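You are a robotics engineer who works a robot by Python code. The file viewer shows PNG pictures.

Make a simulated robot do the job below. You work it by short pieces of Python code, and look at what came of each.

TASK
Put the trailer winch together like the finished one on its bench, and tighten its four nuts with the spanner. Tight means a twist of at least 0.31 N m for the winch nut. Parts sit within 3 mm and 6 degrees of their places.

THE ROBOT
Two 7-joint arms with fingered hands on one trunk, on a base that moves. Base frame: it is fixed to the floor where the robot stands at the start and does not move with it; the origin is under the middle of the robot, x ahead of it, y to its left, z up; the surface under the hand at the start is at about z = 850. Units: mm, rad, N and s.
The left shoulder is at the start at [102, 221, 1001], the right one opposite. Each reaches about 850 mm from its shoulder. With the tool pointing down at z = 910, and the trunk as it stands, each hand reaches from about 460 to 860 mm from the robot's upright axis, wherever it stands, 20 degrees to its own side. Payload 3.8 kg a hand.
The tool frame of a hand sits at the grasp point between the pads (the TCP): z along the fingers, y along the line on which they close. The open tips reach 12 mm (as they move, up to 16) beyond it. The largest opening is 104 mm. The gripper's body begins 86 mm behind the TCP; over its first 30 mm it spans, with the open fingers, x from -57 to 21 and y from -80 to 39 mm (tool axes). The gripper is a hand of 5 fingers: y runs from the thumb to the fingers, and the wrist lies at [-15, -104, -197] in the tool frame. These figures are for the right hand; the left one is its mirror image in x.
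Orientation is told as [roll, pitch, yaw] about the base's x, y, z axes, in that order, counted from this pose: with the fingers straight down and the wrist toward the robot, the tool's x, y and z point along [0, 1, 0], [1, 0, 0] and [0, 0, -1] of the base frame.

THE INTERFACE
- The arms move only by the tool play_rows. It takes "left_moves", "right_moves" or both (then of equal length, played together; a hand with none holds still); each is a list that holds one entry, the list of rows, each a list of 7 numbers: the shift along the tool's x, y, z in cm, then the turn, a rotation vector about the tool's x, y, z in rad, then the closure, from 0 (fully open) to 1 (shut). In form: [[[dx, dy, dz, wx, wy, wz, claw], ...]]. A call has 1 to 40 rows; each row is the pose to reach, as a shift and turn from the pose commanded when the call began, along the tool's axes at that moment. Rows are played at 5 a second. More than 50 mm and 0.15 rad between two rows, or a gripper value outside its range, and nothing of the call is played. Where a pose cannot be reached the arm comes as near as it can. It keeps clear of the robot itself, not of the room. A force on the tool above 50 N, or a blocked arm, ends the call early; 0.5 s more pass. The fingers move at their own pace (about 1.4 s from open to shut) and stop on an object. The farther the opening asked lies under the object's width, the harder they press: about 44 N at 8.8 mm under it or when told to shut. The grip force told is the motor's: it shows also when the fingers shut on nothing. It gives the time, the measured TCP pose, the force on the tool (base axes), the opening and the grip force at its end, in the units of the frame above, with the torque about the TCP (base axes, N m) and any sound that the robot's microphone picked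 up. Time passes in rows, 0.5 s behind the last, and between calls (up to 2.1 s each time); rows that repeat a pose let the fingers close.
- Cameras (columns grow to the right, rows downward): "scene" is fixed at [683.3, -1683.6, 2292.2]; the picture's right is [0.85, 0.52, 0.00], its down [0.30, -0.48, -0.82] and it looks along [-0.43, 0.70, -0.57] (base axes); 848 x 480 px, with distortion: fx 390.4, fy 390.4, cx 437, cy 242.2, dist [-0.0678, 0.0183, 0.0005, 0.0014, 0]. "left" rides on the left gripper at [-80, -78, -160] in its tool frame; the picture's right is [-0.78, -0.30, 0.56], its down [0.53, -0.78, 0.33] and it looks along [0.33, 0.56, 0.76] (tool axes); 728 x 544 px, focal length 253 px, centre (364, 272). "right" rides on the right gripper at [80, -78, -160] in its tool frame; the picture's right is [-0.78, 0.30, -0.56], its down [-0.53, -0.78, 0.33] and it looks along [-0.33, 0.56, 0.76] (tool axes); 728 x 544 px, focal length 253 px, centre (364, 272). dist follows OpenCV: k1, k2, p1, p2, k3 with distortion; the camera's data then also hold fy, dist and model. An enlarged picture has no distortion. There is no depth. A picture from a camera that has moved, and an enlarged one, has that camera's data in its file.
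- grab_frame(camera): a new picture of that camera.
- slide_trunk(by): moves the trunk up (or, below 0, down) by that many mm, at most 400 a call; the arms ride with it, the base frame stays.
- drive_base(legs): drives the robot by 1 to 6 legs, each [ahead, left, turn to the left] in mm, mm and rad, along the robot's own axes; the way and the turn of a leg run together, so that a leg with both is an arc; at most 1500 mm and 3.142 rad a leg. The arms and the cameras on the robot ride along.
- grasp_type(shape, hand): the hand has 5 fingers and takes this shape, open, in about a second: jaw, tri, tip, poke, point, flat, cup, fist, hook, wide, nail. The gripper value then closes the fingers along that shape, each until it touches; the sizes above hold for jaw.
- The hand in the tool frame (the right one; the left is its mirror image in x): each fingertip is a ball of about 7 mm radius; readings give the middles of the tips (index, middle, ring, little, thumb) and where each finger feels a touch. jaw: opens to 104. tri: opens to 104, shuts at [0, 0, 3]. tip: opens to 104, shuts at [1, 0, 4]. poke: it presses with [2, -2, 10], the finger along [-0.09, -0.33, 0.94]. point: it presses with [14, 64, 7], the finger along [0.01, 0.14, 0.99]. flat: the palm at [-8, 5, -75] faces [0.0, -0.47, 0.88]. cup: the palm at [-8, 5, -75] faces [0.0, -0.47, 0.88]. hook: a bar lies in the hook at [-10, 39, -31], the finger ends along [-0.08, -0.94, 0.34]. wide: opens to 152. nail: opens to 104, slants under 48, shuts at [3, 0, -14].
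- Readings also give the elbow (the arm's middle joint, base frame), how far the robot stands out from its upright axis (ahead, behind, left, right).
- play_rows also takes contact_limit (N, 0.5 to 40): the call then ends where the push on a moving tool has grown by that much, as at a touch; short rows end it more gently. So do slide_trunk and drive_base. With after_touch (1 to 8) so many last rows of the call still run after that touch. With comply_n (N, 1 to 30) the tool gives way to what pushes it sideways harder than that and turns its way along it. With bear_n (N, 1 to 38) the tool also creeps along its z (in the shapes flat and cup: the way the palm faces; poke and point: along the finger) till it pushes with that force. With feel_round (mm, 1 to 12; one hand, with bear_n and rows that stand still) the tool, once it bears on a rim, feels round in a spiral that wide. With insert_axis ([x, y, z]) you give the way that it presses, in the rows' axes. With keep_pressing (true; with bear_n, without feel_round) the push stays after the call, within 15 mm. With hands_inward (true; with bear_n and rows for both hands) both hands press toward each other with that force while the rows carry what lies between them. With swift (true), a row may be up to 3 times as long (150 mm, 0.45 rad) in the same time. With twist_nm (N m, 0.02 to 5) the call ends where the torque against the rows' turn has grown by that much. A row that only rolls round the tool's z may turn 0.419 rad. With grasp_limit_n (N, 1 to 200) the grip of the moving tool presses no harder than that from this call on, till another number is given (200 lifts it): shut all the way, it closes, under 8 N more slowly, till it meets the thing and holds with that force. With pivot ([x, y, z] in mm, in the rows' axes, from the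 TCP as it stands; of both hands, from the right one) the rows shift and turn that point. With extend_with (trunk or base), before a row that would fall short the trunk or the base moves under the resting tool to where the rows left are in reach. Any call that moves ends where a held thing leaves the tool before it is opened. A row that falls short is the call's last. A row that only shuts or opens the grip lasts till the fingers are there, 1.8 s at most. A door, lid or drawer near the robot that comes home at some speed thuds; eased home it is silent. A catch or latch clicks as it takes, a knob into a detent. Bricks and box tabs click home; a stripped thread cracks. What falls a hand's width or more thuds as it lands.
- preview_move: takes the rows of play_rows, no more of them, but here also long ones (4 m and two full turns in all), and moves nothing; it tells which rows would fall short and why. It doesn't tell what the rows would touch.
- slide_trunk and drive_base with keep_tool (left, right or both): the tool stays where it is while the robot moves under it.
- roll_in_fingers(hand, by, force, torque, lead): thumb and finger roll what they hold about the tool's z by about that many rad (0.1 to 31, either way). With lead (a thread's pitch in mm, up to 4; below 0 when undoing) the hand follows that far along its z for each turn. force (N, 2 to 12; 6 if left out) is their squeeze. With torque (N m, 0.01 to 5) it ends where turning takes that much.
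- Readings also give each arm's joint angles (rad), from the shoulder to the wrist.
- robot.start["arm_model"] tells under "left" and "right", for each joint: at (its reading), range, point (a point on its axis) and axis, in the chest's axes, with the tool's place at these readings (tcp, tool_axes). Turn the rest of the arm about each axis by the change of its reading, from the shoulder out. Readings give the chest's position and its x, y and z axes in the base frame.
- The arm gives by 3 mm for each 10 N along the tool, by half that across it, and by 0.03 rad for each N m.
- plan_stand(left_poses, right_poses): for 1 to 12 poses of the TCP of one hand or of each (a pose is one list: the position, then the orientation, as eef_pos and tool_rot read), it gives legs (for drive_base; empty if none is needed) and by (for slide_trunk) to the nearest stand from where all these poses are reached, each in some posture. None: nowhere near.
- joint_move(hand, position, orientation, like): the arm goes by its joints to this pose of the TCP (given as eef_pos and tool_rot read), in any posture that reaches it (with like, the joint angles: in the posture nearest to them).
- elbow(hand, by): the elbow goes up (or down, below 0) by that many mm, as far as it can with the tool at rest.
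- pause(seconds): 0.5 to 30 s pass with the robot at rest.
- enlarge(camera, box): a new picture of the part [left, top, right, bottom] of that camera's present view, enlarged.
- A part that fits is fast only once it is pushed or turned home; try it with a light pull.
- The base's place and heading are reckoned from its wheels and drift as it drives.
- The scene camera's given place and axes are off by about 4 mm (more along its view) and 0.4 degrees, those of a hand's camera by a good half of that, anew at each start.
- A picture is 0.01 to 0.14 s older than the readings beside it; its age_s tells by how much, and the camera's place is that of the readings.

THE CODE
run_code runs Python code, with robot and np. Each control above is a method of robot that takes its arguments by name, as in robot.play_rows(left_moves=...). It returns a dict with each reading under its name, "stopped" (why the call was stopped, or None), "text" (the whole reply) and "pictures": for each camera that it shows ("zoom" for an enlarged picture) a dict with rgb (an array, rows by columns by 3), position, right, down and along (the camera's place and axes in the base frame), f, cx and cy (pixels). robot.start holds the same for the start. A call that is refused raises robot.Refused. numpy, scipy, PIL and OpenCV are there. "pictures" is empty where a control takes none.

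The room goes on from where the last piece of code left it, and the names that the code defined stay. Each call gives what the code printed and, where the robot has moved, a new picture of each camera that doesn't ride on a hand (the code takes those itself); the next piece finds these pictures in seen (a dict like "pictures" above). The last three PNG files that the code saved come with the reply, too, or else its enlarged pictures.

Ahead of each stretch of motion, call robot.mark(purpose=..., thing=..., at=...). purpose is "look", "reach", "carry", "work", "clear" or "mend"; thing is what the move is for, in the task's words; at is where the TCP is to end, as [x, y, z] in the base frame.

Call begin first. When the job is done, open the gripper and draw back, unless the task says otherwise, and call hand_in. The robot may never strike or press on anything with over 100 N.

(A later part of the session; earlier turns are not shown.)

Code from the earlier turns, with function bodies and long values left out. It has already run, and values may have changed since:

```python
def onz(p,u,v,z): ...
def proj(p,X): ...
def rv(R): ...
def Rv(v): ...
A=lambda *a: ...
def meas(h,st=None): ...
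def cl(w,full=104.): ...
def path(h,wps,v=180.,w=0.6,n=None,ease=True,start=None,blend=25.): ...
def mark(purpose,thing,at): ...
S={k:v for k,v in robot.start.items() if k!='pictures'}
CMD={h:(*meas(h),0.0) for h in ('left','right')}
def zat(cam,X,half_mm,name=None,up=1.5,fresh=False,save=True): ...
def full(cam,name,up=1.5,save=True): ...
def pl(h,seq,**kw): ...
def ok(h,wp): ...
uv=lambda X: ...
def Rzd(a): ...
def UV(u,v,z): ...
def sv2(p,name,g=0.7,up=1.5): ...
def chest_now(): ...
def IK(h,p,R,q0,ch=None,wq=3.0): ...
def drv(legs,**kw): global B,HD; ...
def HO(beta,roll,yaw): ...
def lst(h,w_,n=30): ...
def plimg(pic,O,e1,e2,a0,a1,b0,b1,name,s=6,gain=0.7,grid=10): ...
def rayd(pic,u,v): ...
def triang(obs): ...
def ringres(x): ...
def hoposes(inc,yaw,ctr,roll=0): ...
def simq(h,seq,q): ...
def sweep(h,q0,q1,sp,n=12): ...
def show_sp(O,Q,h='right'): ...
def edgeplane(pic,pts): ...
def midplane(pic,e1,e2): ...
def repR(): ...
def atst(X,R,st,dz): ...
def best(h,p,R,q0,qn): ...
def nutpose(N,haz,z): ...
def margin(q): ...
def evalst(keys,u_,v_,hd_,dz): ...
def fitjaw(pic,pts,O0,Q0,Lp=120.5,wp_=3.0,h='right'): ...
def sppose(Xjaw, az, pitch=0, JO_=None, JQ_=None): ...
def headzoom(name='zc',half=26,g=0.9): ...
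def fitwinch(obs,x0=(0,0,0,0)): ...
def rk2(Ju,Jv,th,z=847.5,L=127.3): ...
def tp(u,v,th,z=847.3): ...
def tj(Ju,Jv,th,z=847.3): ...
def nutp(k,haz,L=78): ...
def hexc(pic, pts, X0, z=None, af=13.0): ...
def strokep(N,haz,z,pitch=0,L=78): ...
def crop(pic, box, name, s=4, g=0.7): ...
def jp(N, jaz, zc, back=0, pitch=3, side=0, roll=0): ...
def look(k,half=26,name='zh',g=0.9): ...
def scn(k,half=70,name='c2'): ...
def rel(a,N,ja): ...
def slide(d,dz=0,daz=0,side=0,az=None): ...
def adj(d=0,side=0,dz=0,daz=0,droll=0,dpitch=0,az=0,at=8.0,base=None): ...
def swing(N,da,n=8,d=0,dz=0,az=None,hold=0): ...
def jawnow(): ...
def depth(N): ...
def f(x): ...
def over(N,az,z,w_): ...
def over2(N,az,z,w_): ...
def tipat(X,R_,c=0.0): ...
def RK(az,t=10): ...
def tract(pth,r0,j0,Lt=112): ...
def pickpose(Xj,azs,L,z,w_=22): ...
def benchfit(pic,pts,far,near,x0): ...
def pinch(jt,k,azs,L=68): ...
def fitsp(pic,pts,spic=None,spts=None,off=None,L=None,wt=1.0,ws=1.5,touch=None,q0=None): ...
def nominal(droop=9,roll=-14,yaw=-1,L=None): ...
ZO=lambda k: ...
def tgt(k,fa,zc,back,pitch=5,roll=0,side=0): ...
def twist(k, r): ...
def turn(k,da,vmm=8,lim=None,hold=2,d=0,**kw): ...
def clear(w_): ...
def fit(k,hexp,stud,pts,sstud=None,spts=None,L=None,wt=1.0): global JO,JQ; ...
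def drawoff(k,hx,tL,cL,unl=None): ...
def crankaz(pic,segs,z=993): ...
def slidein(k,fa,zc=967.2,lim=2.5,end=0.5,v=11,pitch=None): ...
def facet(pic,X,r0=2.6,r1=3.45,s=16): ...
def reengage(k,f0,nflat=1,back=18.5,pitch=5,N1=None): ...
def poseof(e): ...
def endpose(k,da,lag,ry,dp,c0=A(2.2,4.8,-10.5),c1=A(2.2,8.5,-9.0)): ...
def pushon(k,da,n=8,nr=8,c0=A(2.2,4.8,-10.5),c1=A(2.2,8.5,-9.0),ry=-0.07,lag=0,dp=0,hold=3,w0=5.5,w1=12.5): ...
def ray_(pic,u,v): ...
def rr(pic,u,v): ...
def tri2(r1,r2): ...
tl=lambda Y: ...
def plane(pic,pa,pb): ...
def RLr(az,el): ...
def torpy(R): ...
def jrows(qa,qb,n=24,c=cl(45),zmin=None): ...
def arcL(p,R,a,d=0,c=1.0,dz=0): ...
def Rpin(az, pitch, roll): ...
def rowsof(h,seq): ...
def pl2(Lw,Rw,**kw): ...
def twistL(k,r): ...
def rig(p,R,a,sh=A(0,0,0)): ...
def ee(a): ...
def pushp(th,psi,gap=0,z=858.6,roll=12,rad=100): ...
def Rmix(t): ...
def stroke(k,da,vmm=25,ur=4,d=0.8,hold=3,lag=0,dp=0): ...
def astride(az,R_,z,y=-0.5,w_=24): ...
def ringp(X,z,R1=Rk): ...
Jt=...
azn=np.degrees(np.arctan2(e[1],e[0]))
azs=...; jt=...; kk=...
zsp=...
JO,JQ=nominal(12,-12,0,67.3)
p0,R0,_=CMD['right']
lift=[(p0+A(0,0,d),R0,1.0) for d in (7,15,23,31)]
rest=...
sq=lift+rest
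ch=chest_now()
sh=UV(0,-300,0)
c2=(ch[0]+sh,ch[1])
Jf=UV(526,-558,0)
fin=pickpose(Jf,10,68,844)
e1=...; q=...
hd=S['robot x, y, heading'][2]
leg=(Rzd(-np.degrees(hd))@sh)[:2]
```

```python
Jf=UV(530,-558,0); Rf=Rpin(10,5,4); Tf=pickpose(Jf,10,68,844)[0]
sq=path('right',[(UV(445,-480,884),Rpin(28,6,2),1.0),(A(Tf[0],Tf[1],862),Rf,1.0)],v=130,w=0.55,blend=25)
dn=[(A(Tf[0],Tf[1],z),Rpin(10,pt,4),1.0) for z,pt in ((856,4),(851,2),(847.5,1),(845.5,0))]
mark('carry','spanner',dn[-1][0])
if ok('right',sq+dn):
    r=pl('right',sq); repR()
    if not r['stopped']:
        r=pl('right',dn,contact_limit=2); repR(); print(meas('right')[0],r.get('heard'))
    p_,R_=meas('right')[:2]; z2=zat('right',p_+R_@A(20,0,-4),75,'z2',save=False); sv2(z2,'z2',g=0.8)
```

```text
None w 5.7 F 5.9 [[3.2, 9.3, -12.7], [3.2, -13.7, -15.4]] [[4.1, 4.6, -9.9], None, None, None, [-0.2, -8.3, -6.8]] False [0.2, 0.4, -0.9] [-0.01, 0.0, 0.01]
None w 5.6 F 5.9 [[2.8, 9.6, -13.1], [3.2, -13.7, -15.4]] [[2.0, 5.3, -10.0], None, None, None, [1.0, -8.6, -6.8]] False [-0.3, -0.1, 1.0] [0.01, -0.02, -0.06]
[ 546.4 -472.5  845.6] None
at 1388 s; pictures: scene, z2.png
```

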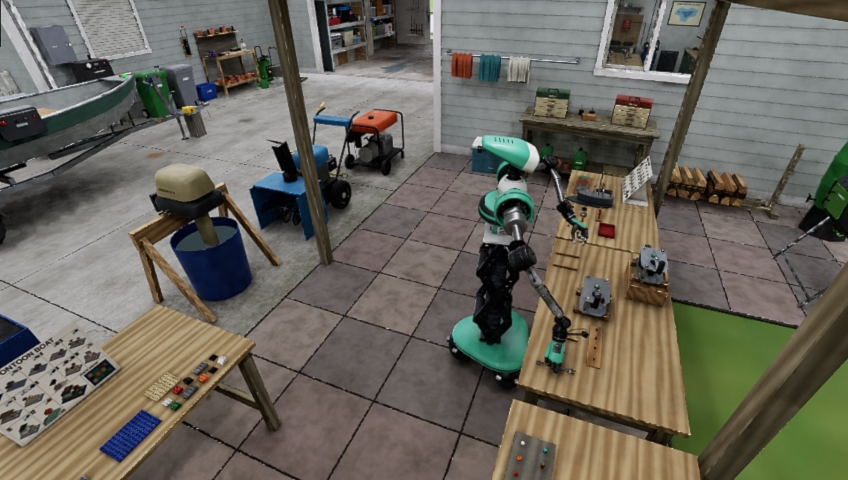

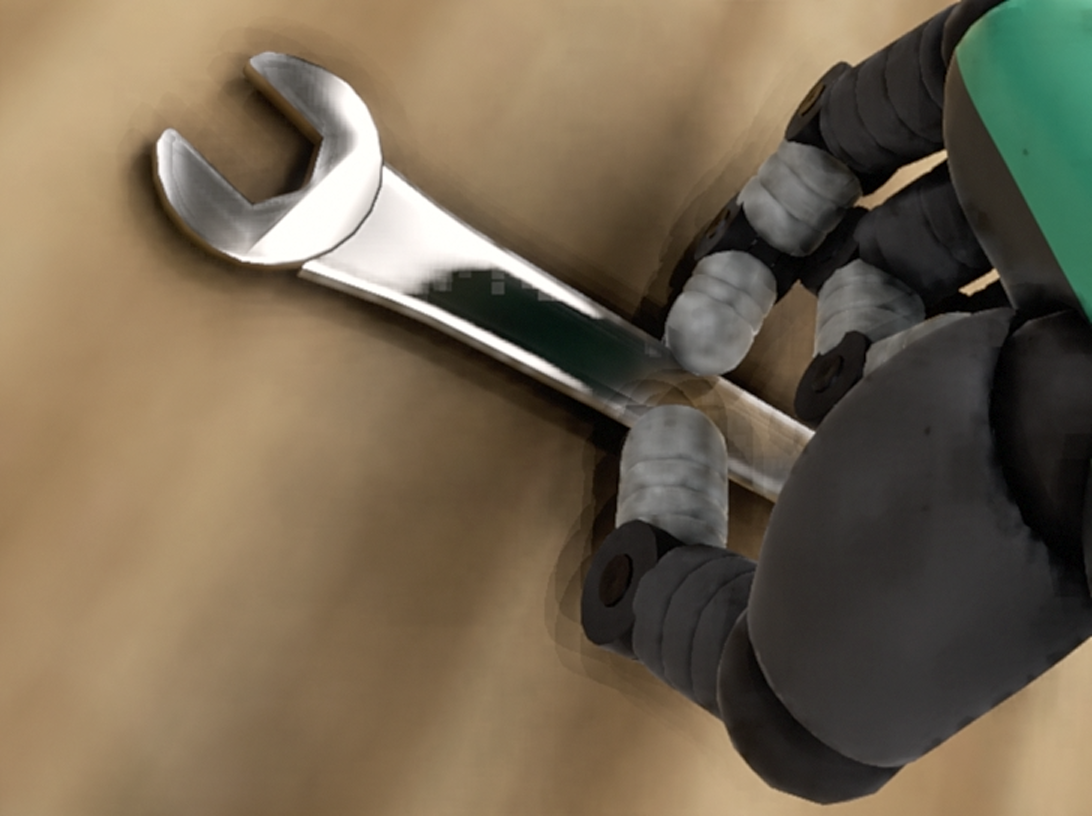

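```python
za=zat('scene',A(600,-30,1000),100,'za',save=False); q=proj(za,A(600,-30,1000)).ravel()*1.5+A(16,-8); crop(za,(int(q[0]-160),int(q[1]-150),int(q[0]+140),int(q[1]+190)),'c1',s=3,g=0.85)
Xm=UV(845,120,1100); zm=zat('scene',Xm,100,'zm',save=False); q2=proj(zm,Xm).ravel()*1.5+A(16,-8); crop(zm,(int(q2[0]-170),int(q2[1]-150),int(q2[0]+150),int(q2[1]+200)),'c2',s=3,g=0.85)
zl=zat('left',A(600,-50,990),130,'zl',save=False); sv2(zl,'zl',g=0.85)
```

```text
at 1388 s; pictures: c1.png, c2.png, zl.png
```

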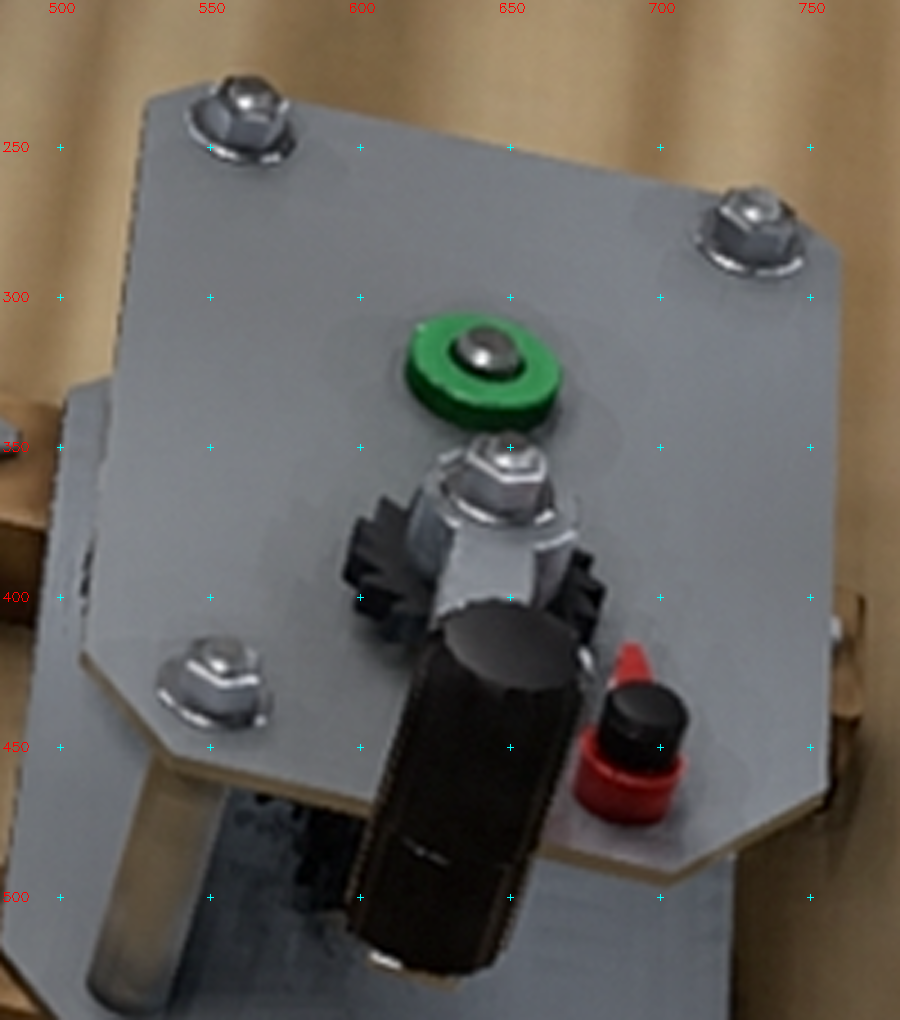

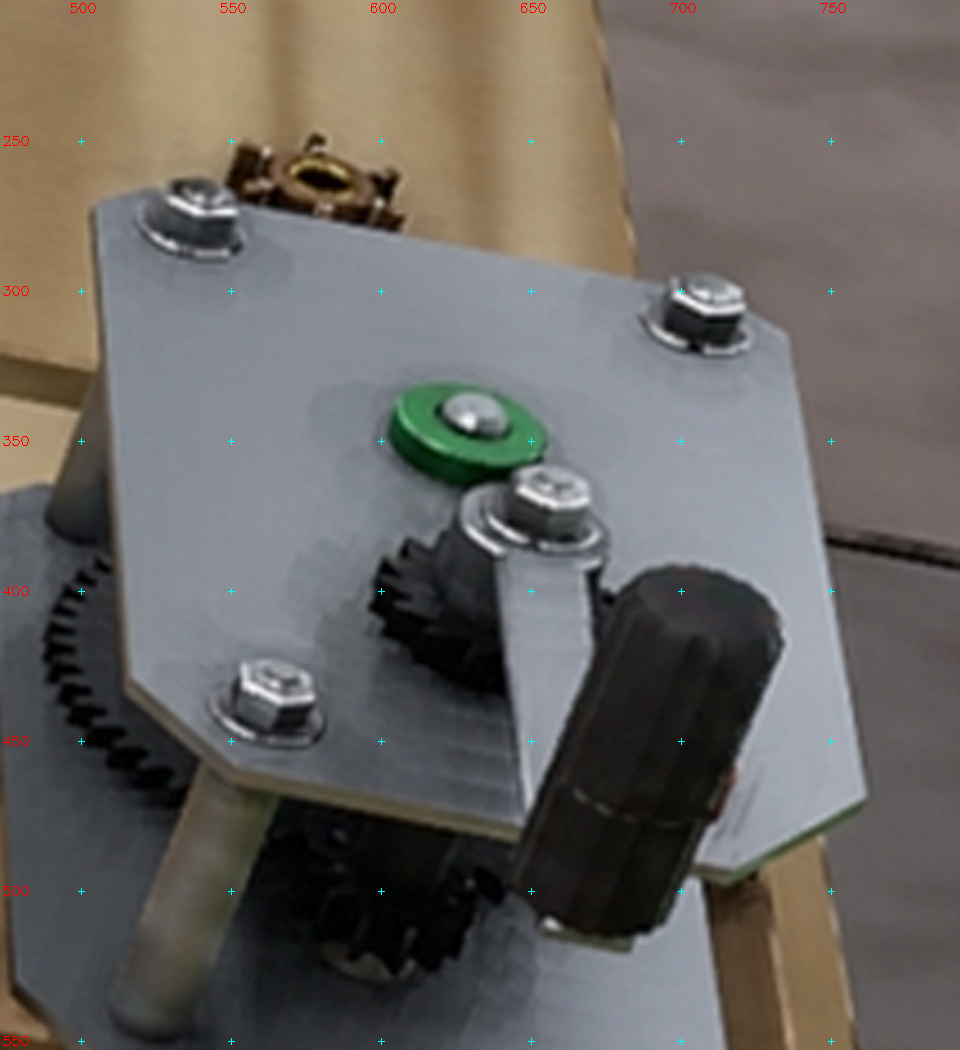

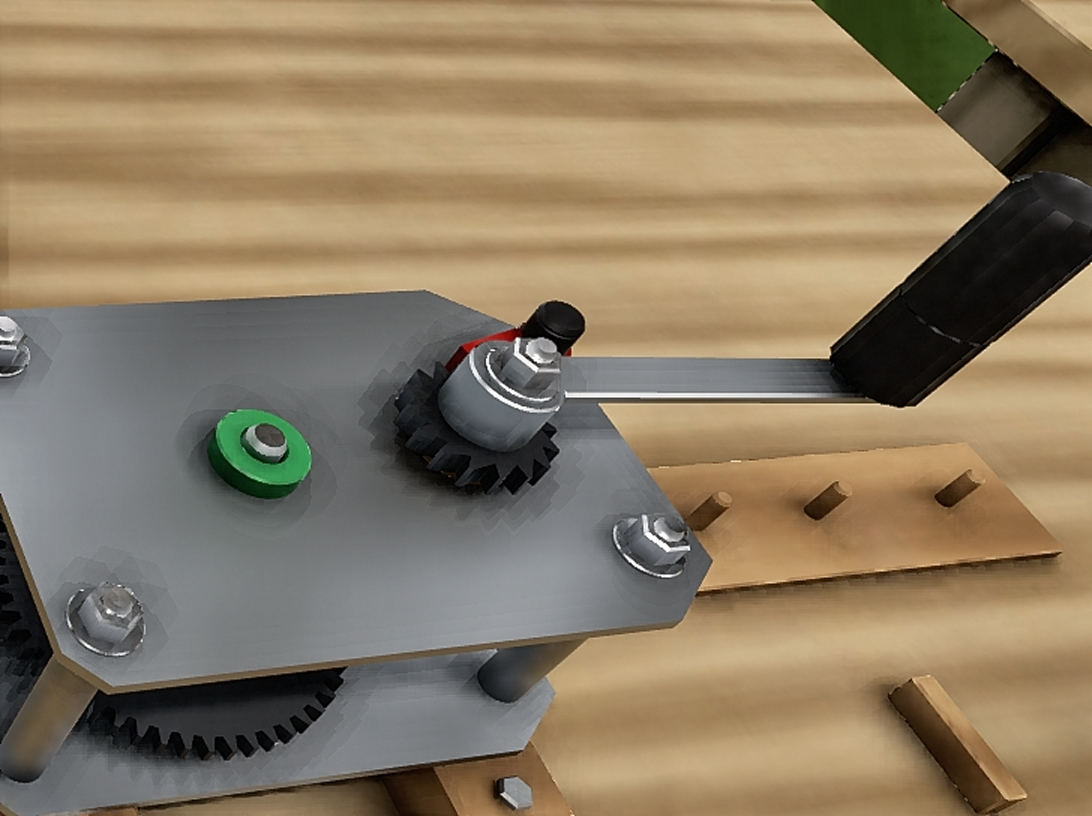

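```python
print('crank',crankaz(zl,[((567,393),(868,397)),((567,357),(830,358))],993),'cover',crankaz(zl,[((108,686),(676,621)),((5,309),(425,290))],961.5))
def sc(pic,u,v,z): return onz(pic,(u-16)/1.5,(v+8)/1.5,z)
def azv(a,b): return np.degrees(np.arctan2(b[1]-a[1],b[0]-a[0]))
for nm,pic,dz,P in (('mine',za,0,dict(W=(649,351),G=(651,415),B=(563,233),A=(732,270),C=(555,418),X=(643,316))),('model',zm,100,dict(W=(657,364),G=(706,405),B=(539,267),A=(710,299),C=(565,428),X=(631,339)))):
    W_=sc(pic,*P['W'],1008+dz); G_=sc(pic,*P['G'],1060+dz); B_=sc(pic,*P['B'],973+dz); A_=sc(pic,*P['A'],973+dz); C_=sc(pic,*P['C'],973+dz); X_=sc(pic,*P['X'],973+dz)
    print(nm,'W',W_.round(1),'G',G_.round(1),'R',np.linalg.norm((G_-W_)[:2]).round(1),'crank',azv(W_,G_).round(1),'B->C',azv(B_,C_).round(1),'B->A',azv(B_,A_).round(1),'X->W',azv(X_,W_).round(1),'AB',np.linalg.norm(A_-B_).round(1))
print('left cam: W',onz(zl,541/1.5,350/1.5,1008).round(1),'B',onz(zl,116/1.5,598/1.5,973).round(1),'C',onz(zl,670/1.5,527/1.5,973).round(1))
zw_=zat('left',onz(zl,535/1.5,365/1.5,1003),25,'zw',save=False); sv2(zw_,'zw',g=0.85)
```

```text
crank [np.float64(-85.6), np.float64(-84.6)] cover [np.float64(-80.4), np.float64(-80.5)]
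mine W [ 604.4  -37.  1008. ] G [ 620.2 -155.3 1060. ] R 119.3 crank -82.4 B->C -77.7 B->A 10.4 X->W -80.7 AB 96.3
model W [ 818.7  245.1 1108. ] G [ 840.6  133.  1160. ] R 114.2 crank -79.0 B->C -77.7 B->A 10.7 X->W -80.6 AB 97.9
left cam: W [ 600.   -31.2 1008. ] B [533.3  93.1 973. ] C [568.1 -80.6 973. ]
at 1388 s; pictures: zw.png
```

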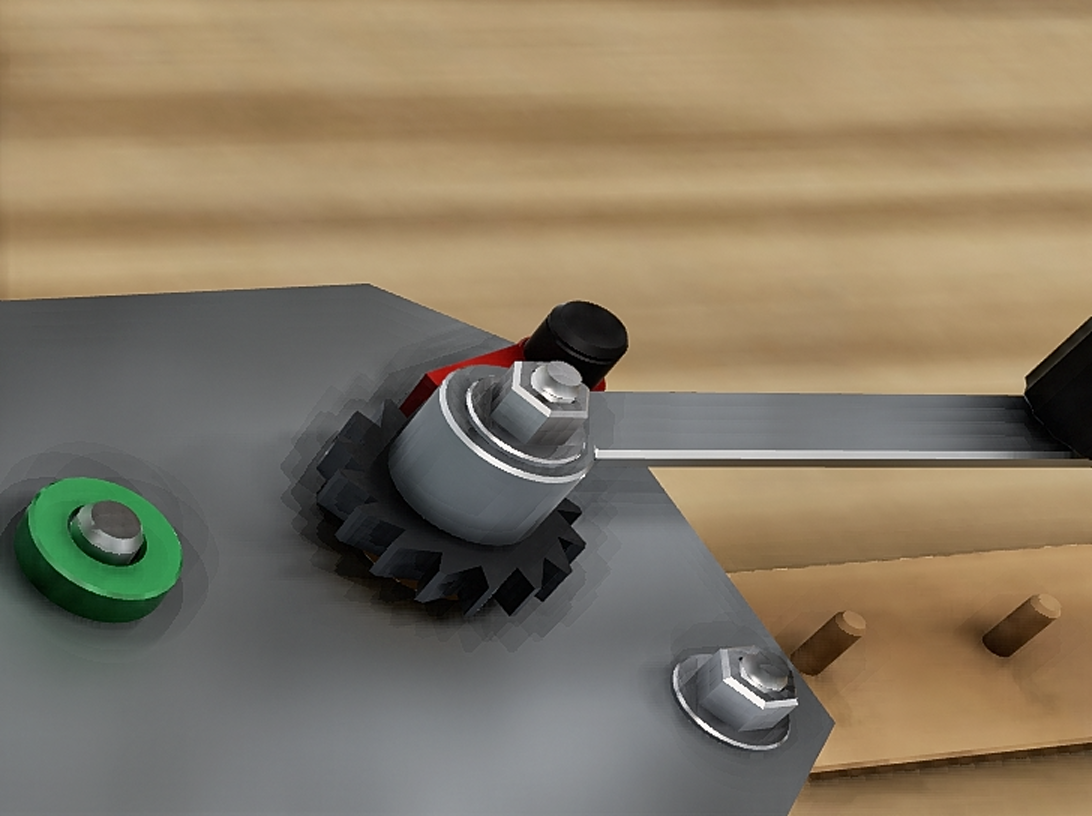

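```python
p0,R0,_=CMD['right']; Gc=A(613,-150,0)
op=[(p0+A(0,0,0.5),R0,cl(24)),(p0+A(0,0,2),R0,cl(26)),(p0+A(0,0,12),R0,cl(26))]
Rn_=Rpin(6,25,0); tp=A(3.3,-1,-15)
def nud(d,z=1028): return (A(Gc[0],Gc[1],z)-(13+7+d)*ee(6)-Rn_@tp,Rn_,cl(2))
mark('clear','spanner',p0+A(0,0,60))
way=path('right',[(p0+A(-3,12,75),R0,cl(26)),(A(535,-260,1012),Rpin(8,18,0),cl(8)),nud(40),nud(18)],v=170,w=0.55,blend=35,start=op[-1])
print([w_[0].round().astype(int).tolist() for w_ in way])
if ok('right',op+way):
    r=pl('right',op+way[:4]); repR()
    mark('reach','crank',way[-1][0])
    r=pl('right',way[4:]); repR(); print(r['time'],r.get('heard'))
    zc=zat('right',A(607,-95,1000),110,'zc',save=False); sv2(zc,'zc',g=0.85)
    zl=zat('left',A(600,-110,1010),110,'zl',save=False); sv2(zl,'zl',g=0.85)
```

```text
[[547, -470, 864], [546, -467, 883], [545, -456, 909], [543, -435, 930], [542, -406, 945], [541, -376, 959], [539, -346, 973], [538, -316, 986], [536, -286, 1000], [538, -255, 1009], [543, -223, 1012], [550, -191, 1013], [561, -166, 1013], [572, -155, 1013], [579, -155, 1013]]
None w 25.2 F 0.0 [[1.4, 20.2, -13.1], [2.1, -20.3, -14.6]] no touch False [0.0, 0.5, 0.0] [0.01, 0.0, -0.02]
None w 2.4 F 0.0 [[4.2, 6.8, -13.8], [3.0, -8.4, -15.6]] no touch False [-0.7, 0.2, -0.3] [-0.01, 0.0, -0.03]
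1393.4 None
at 1393 s; pictures: scene, zc.png, zl.png
```

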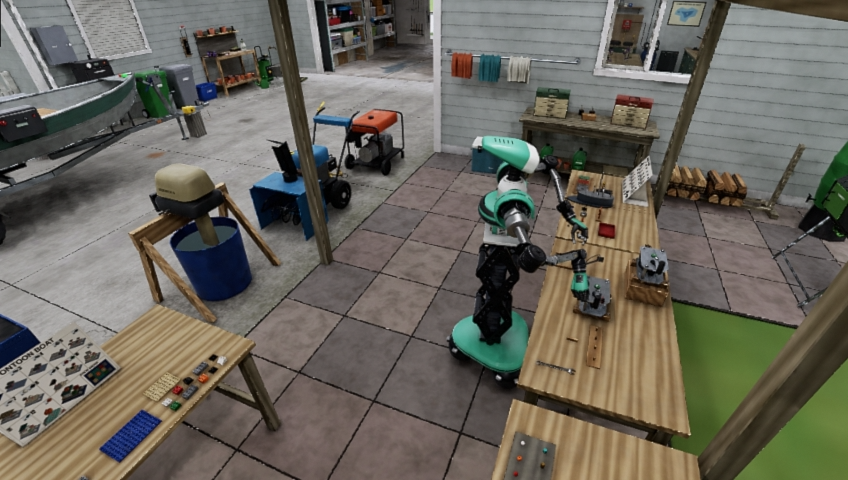

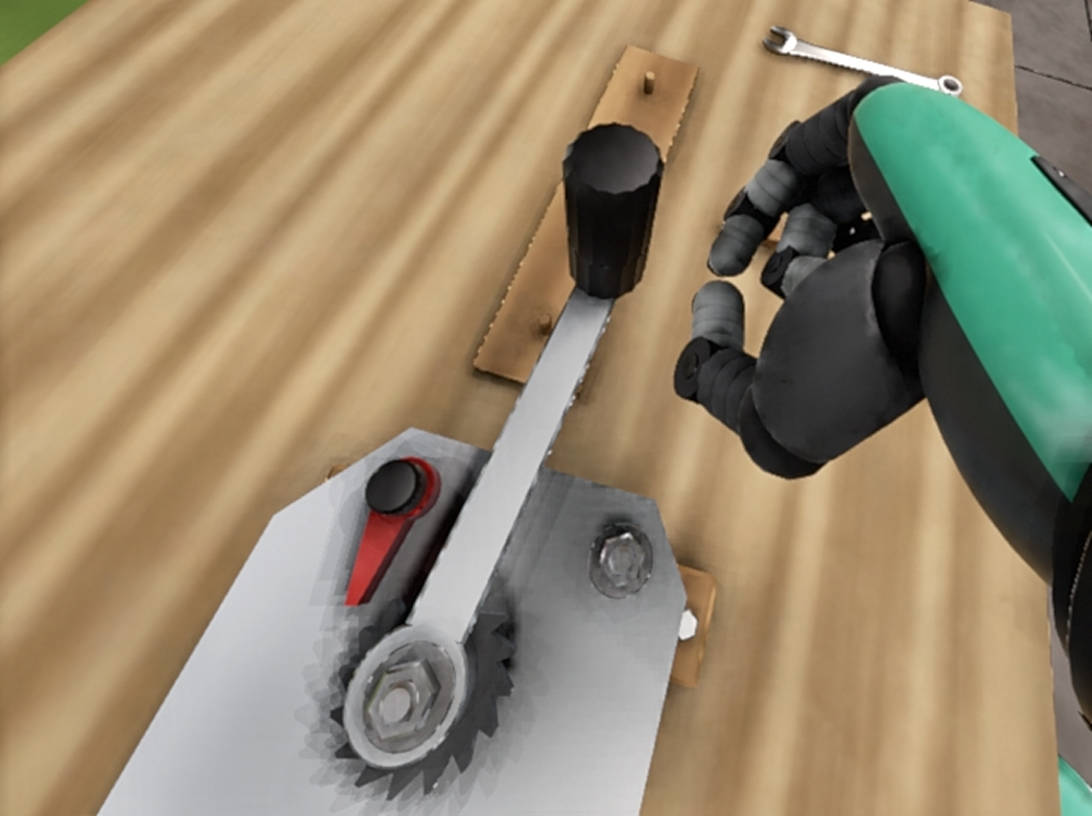

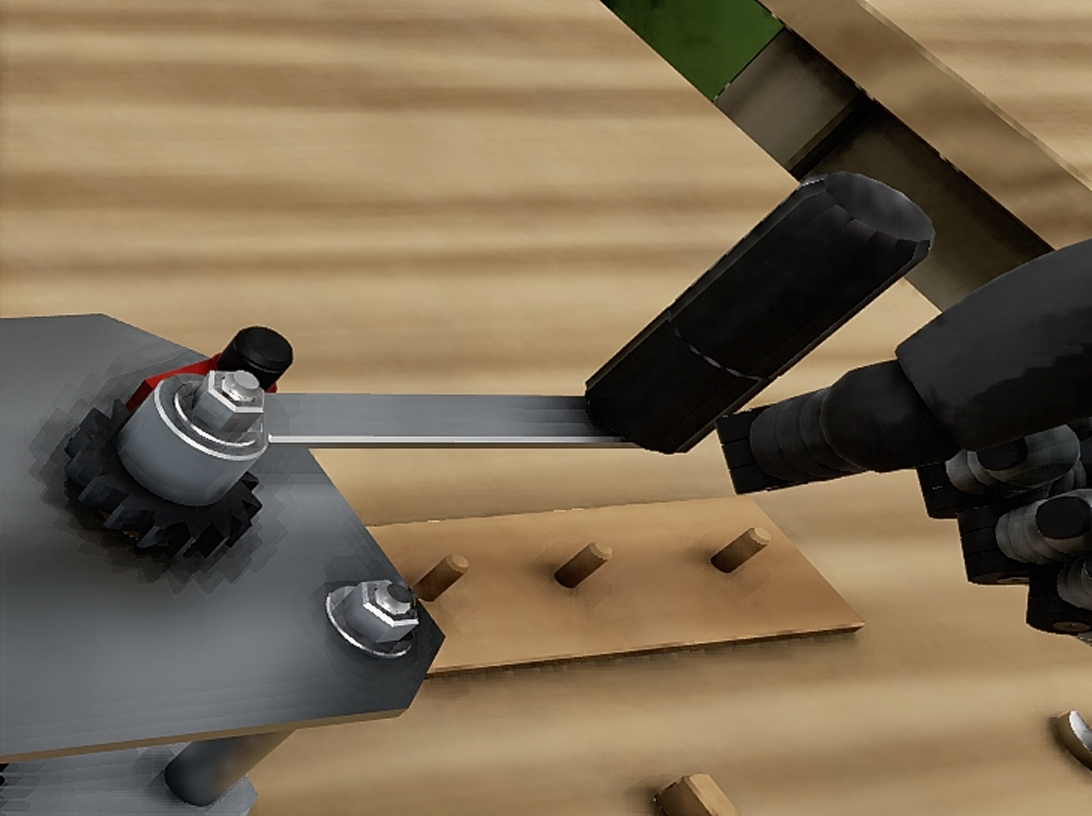

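```python
print('crank',crankaz(zc,[((412,618),(573,290)),((464,638),(612,306))],993),'cover',crankaz(zc,[((100,815),(272,516)),((641,815),(685,605))],961.5))
Wc=onz(zc,397/1.5,703/1.5,1008); Gt=onz(zc,613/1.5,158/1.5,1060); print(Wc,Gt,azv(Wc,Gt),np.linalg.norm((Gt-Wc)[:2]))
a,e=tri2(rr(zc,613,158),rr(zl,880,203)); print('grip top',a.round(1),e)
zp=zat('right',onz(zc,385/1.5,560/1.5,975),32,'zp',save=False); sv2(zp,'zp',g=0.9)
zW=zat('right',Wc,20,'zW',save=False); sv2(zW,'zW',g=1.0)
p_,R_=meas('right')[:2]; print([(p_+R_@A(*S['right_fingertips'][i])).round(1) for i in (0,4)])
```

```text
crank [np.float64(-83.8), np.float64(-84.0)] cover [np.float64(-79.3), np.float64(-79.4)]
[ 601.293  -32.141 1008.   ] [ 616.018 -154.57  1060.   ] -83.1419419510314 123.31106593992666
grip top [ 614.3 -151.2 1065.5] 2.5470424075867752
[array([ 578.8, -161.3, 1027.8]), array([ 575.3, -146.4, 1028.9])]
at 1393 s; pictures: zp.png, zW.png
```

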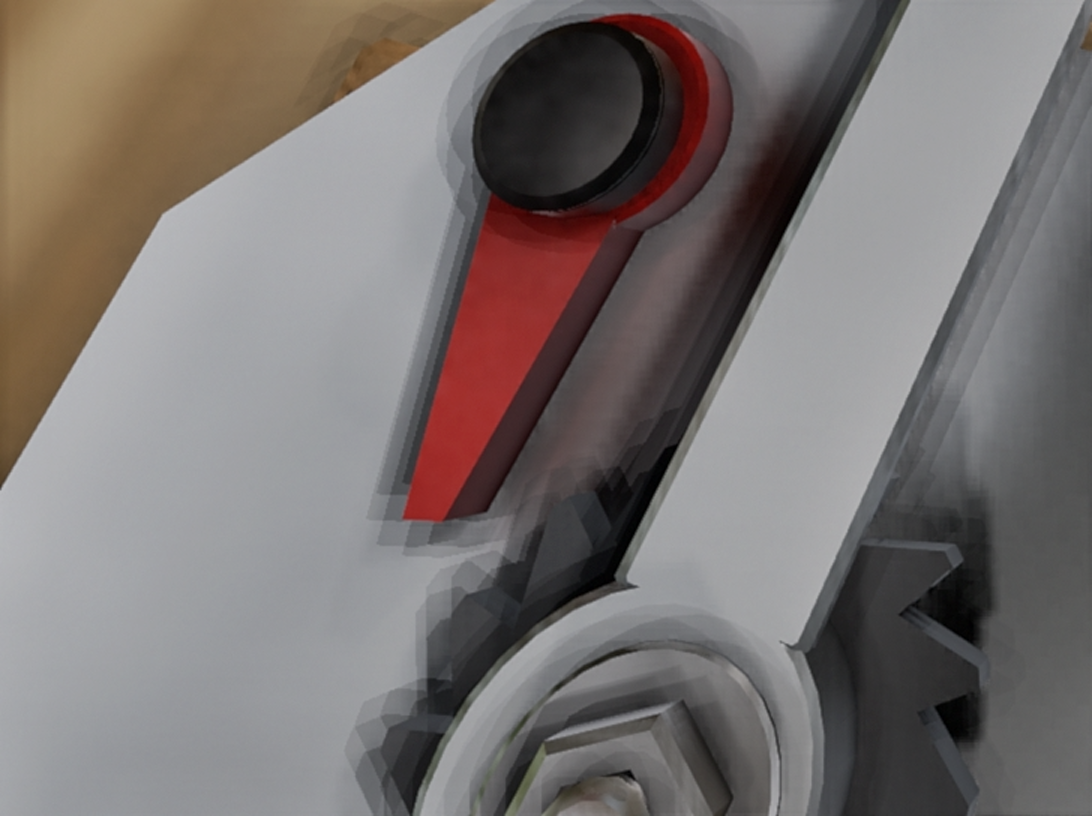

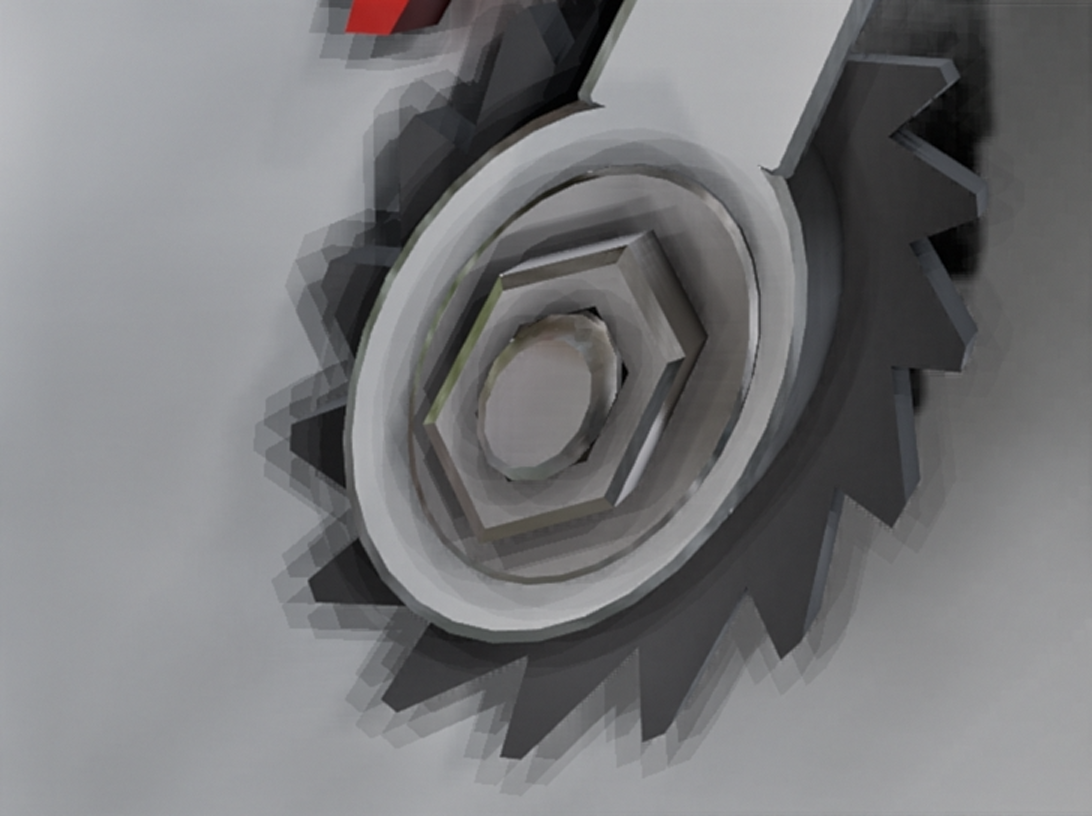

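```python
print('pawl',crankaz(zp,[((487,196),(403,518)),((613,222),(443,521))],972))
hW0=hexc(zW,[(424,424),(500,274),(627,247),(685,357),(613,510),(480,541)],A(601,-32,1005),1005); print('W',hW0)
p0,R0,c0=CMD['right']; d_=ee(6); sd=ee(96)*0.0
sq=[(p0+d_*d,R0,c0) for d in (5,10,14,17,19,21,23,25,27,27)]
mark('work','crank',sq[-1][0])
if ok('right',sq):
    pm=meas('right')[0]; r=pl('right',sq,contact_limit=3.5); repR(); print(r['time'],(meas('right')[0]-pm).round(1),r.get('heard'))
    zc=zat('right',A(607,-95,1000),110,'zc',save=False); sv2(zc,'zc',g=0.85)
    zW=zat('right',Wc,20,'zW',save=False); sv2(zW,'zW',g=1.0)
```

```text
pawl [np.float64(114.7), np.float64(94.6)]
W (array([ 601.128,  -31.998, 1005.   ]), np.float64(34.15636011934754), np.float64(6.4))
None w 3.0 F 0.1 [[3.9, 9.0, -12.7], [3.2, -9.1, -15.3]] no touch False [0.7, -0.5, -0.3] [-0.03, -0.01, -0.02]
1395.6 [25.6  3.   0.1] None
at 1396 s; pictures: scene, zc.png, zW.png
```

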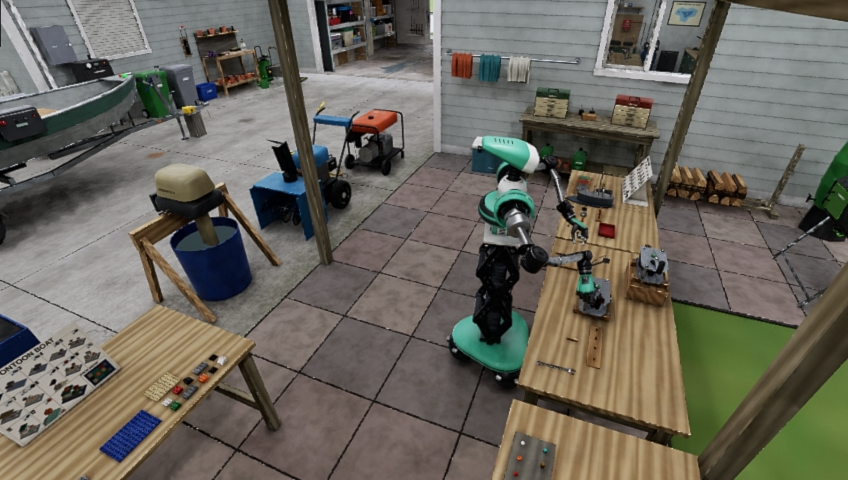

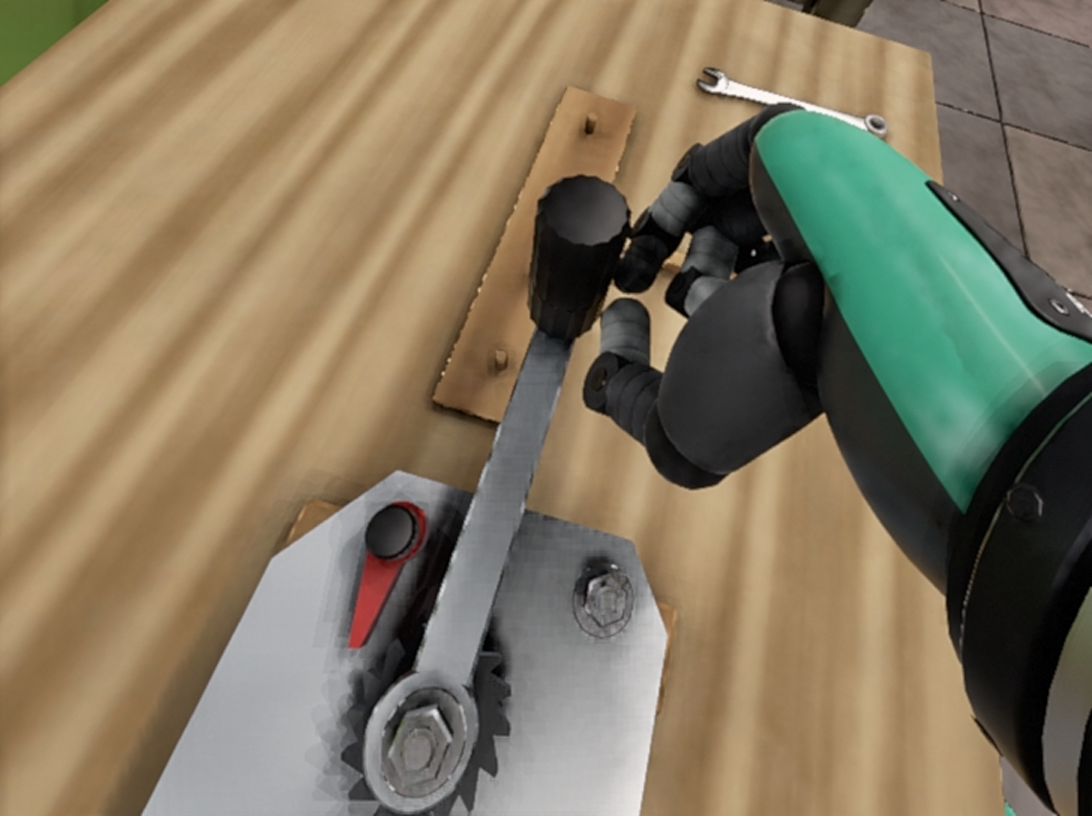

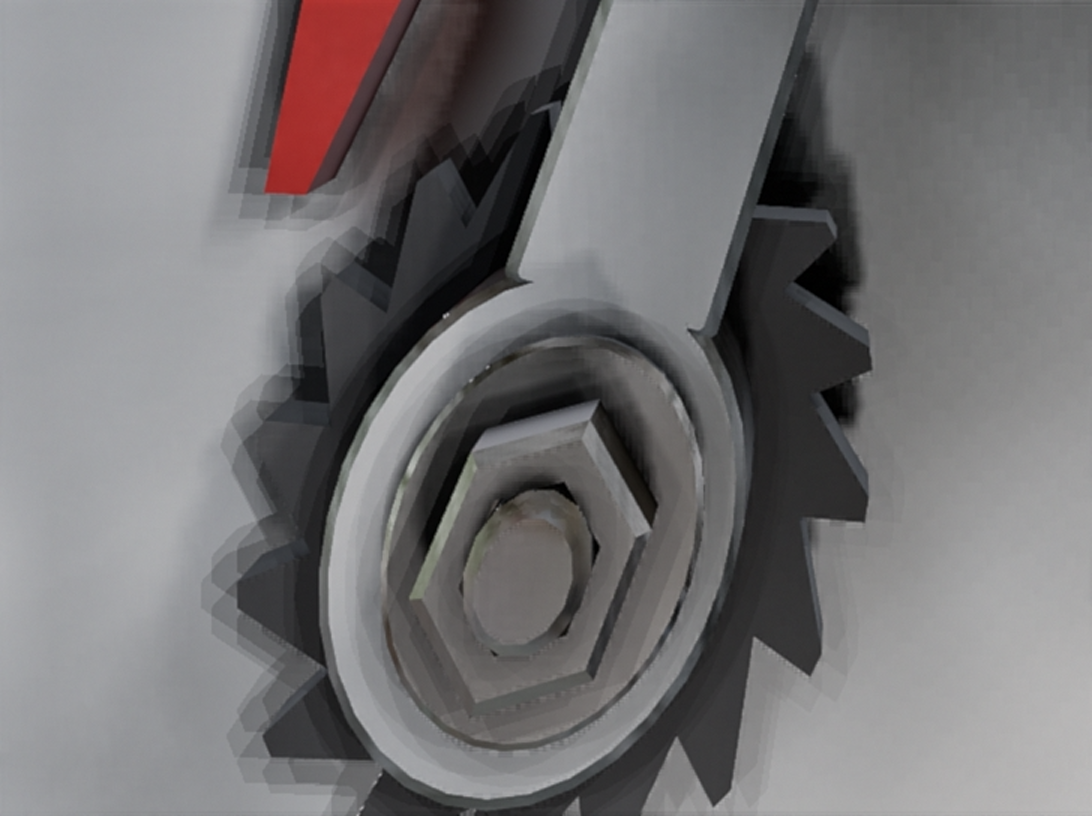

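```python
crop(zc,(390,310,620,710),'c1',s=2,g=0.85)
print('crank',crankaz(zc,[((416,665),(530,338)),((474,682),(572,345))],993),'cover',crankaz(zc,[((142,815),(273,557)),((644,815),(667,638))],961.5))
Wc2=onz(zc,414/1.5,750/1.5,1008); Gt2=onz(zc,584/1.5,210/1.5,1060); print(Wc2,Gt2,azv(Wc2,Gt2))
print('W',hexc(zW,[(410,598),(470,456),(590,428),(648,535),(594,684),(475,717)],A(601,-32,1005),1005))
zl=zat('left',A(600,-50,990),130,'zl',save=False); sv2(zl,'zl',g=0.85)
p_,R_=meas('right')[:2]; print([(p_+R_@A(*S['right_fingertips'][i])).round(1) for i in (0,4)])
```

```text
crank [np.float64(-80.1), np.float64(-79.6)] cover [np.float64(-80.3), np.float64(-78.4)]
[ 603.854  -32.313 1008.   ] [ 624.842 -154.615 1060.   ] -80.26255067218118
W (array([ 602.639,  -32.362, 1005.   ]), np.float64(34.01455409990649), np.float64(7.9))
[array([ 604.8, -160.5, 1026.8]), array([ 601.1, -142.7, 1028.8])]
at 1396 s; pictures: c1.png, zl.png
```

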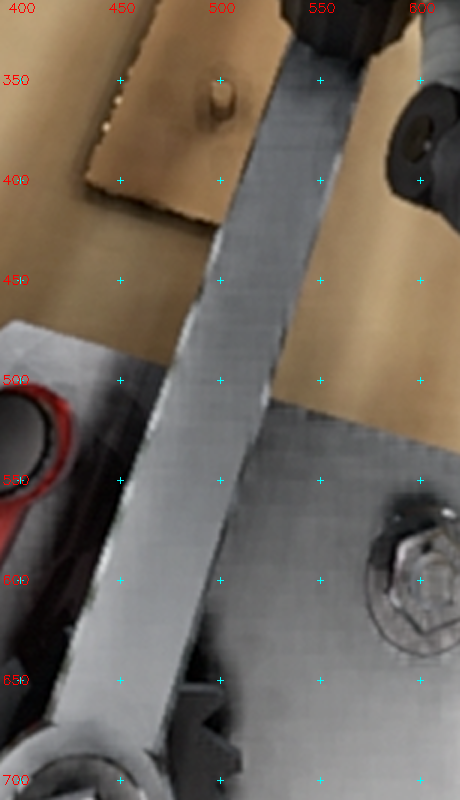

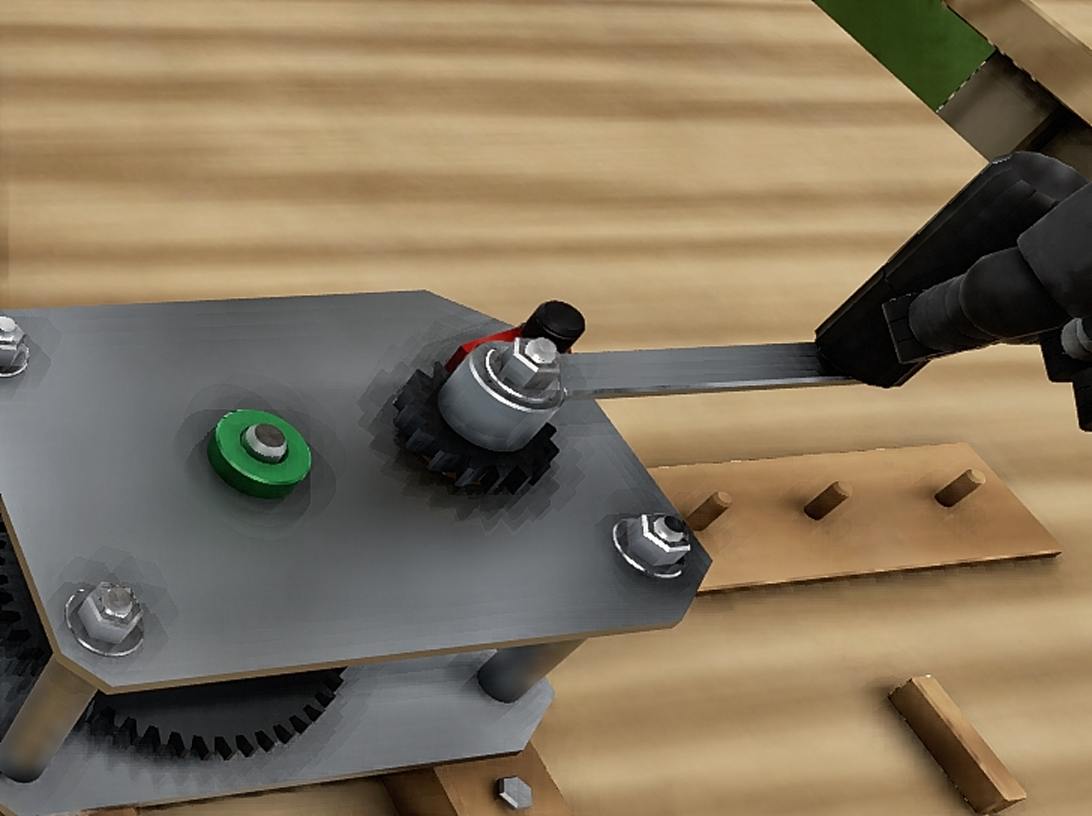

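```python
zp=zat('right',onz(zc,380/1.5,590/1.5,975),32,'zp',save=False); sv2(zp,'zp',g=0.9)
fl=full('left','fl')
zm=zat('scene',Xm,100,'zm',save=False); crop(zm,(650,390,790,520),'c2',s=7,g=0.6)
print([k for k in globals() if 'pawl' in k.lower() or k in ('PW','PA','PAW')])
import glob,os
fs=sorted(glob.glob('*.png'),key=os.path.getmtime); print(len(fs),[f for f in fs if not f[0].isdigit()][:200])
```

```text
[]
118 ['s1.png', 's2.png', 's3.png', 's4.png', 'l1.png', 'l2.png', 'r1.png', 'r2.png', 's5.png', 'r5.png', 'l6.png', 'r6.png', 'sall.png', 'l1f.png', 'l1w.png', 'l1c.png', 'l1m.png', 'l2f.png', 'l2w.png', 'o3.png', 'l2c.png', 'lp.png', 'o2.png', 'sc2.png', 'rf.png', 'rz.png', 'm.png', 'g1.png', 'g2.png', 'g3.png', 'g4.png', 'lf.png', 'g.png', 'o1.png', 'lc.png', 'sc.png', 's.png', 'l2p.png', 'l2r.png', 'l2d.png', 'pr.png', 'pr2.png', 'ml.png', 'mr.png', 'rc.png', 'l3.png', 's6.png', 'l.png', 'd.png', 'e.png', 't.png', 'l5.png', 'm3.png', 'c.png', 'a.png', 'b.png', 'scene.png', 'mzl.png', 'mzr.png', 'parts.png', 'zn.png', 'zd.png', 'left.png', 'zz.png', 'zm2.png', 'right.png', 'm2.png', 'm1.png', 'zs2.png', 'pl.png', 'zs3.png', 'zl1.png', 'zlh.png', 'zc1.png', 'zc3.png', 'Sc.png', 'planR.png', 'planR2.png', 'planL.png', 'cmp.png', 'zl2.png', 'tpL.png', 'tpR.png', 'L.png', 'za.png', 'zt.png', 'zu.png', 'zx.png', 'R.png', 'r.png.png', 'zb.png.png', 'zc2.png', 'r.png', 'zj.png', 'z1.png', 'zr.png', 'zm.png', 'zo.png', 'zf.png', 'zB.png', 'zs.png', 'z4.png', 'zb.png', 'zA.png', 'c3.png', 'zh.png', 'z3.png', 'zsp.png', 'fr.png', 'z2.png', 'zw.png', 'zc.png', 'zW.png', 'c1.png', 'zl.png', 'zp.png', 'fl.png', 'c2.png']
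at 1396 s; pictures: zp.png, fl.png, c2.png
```

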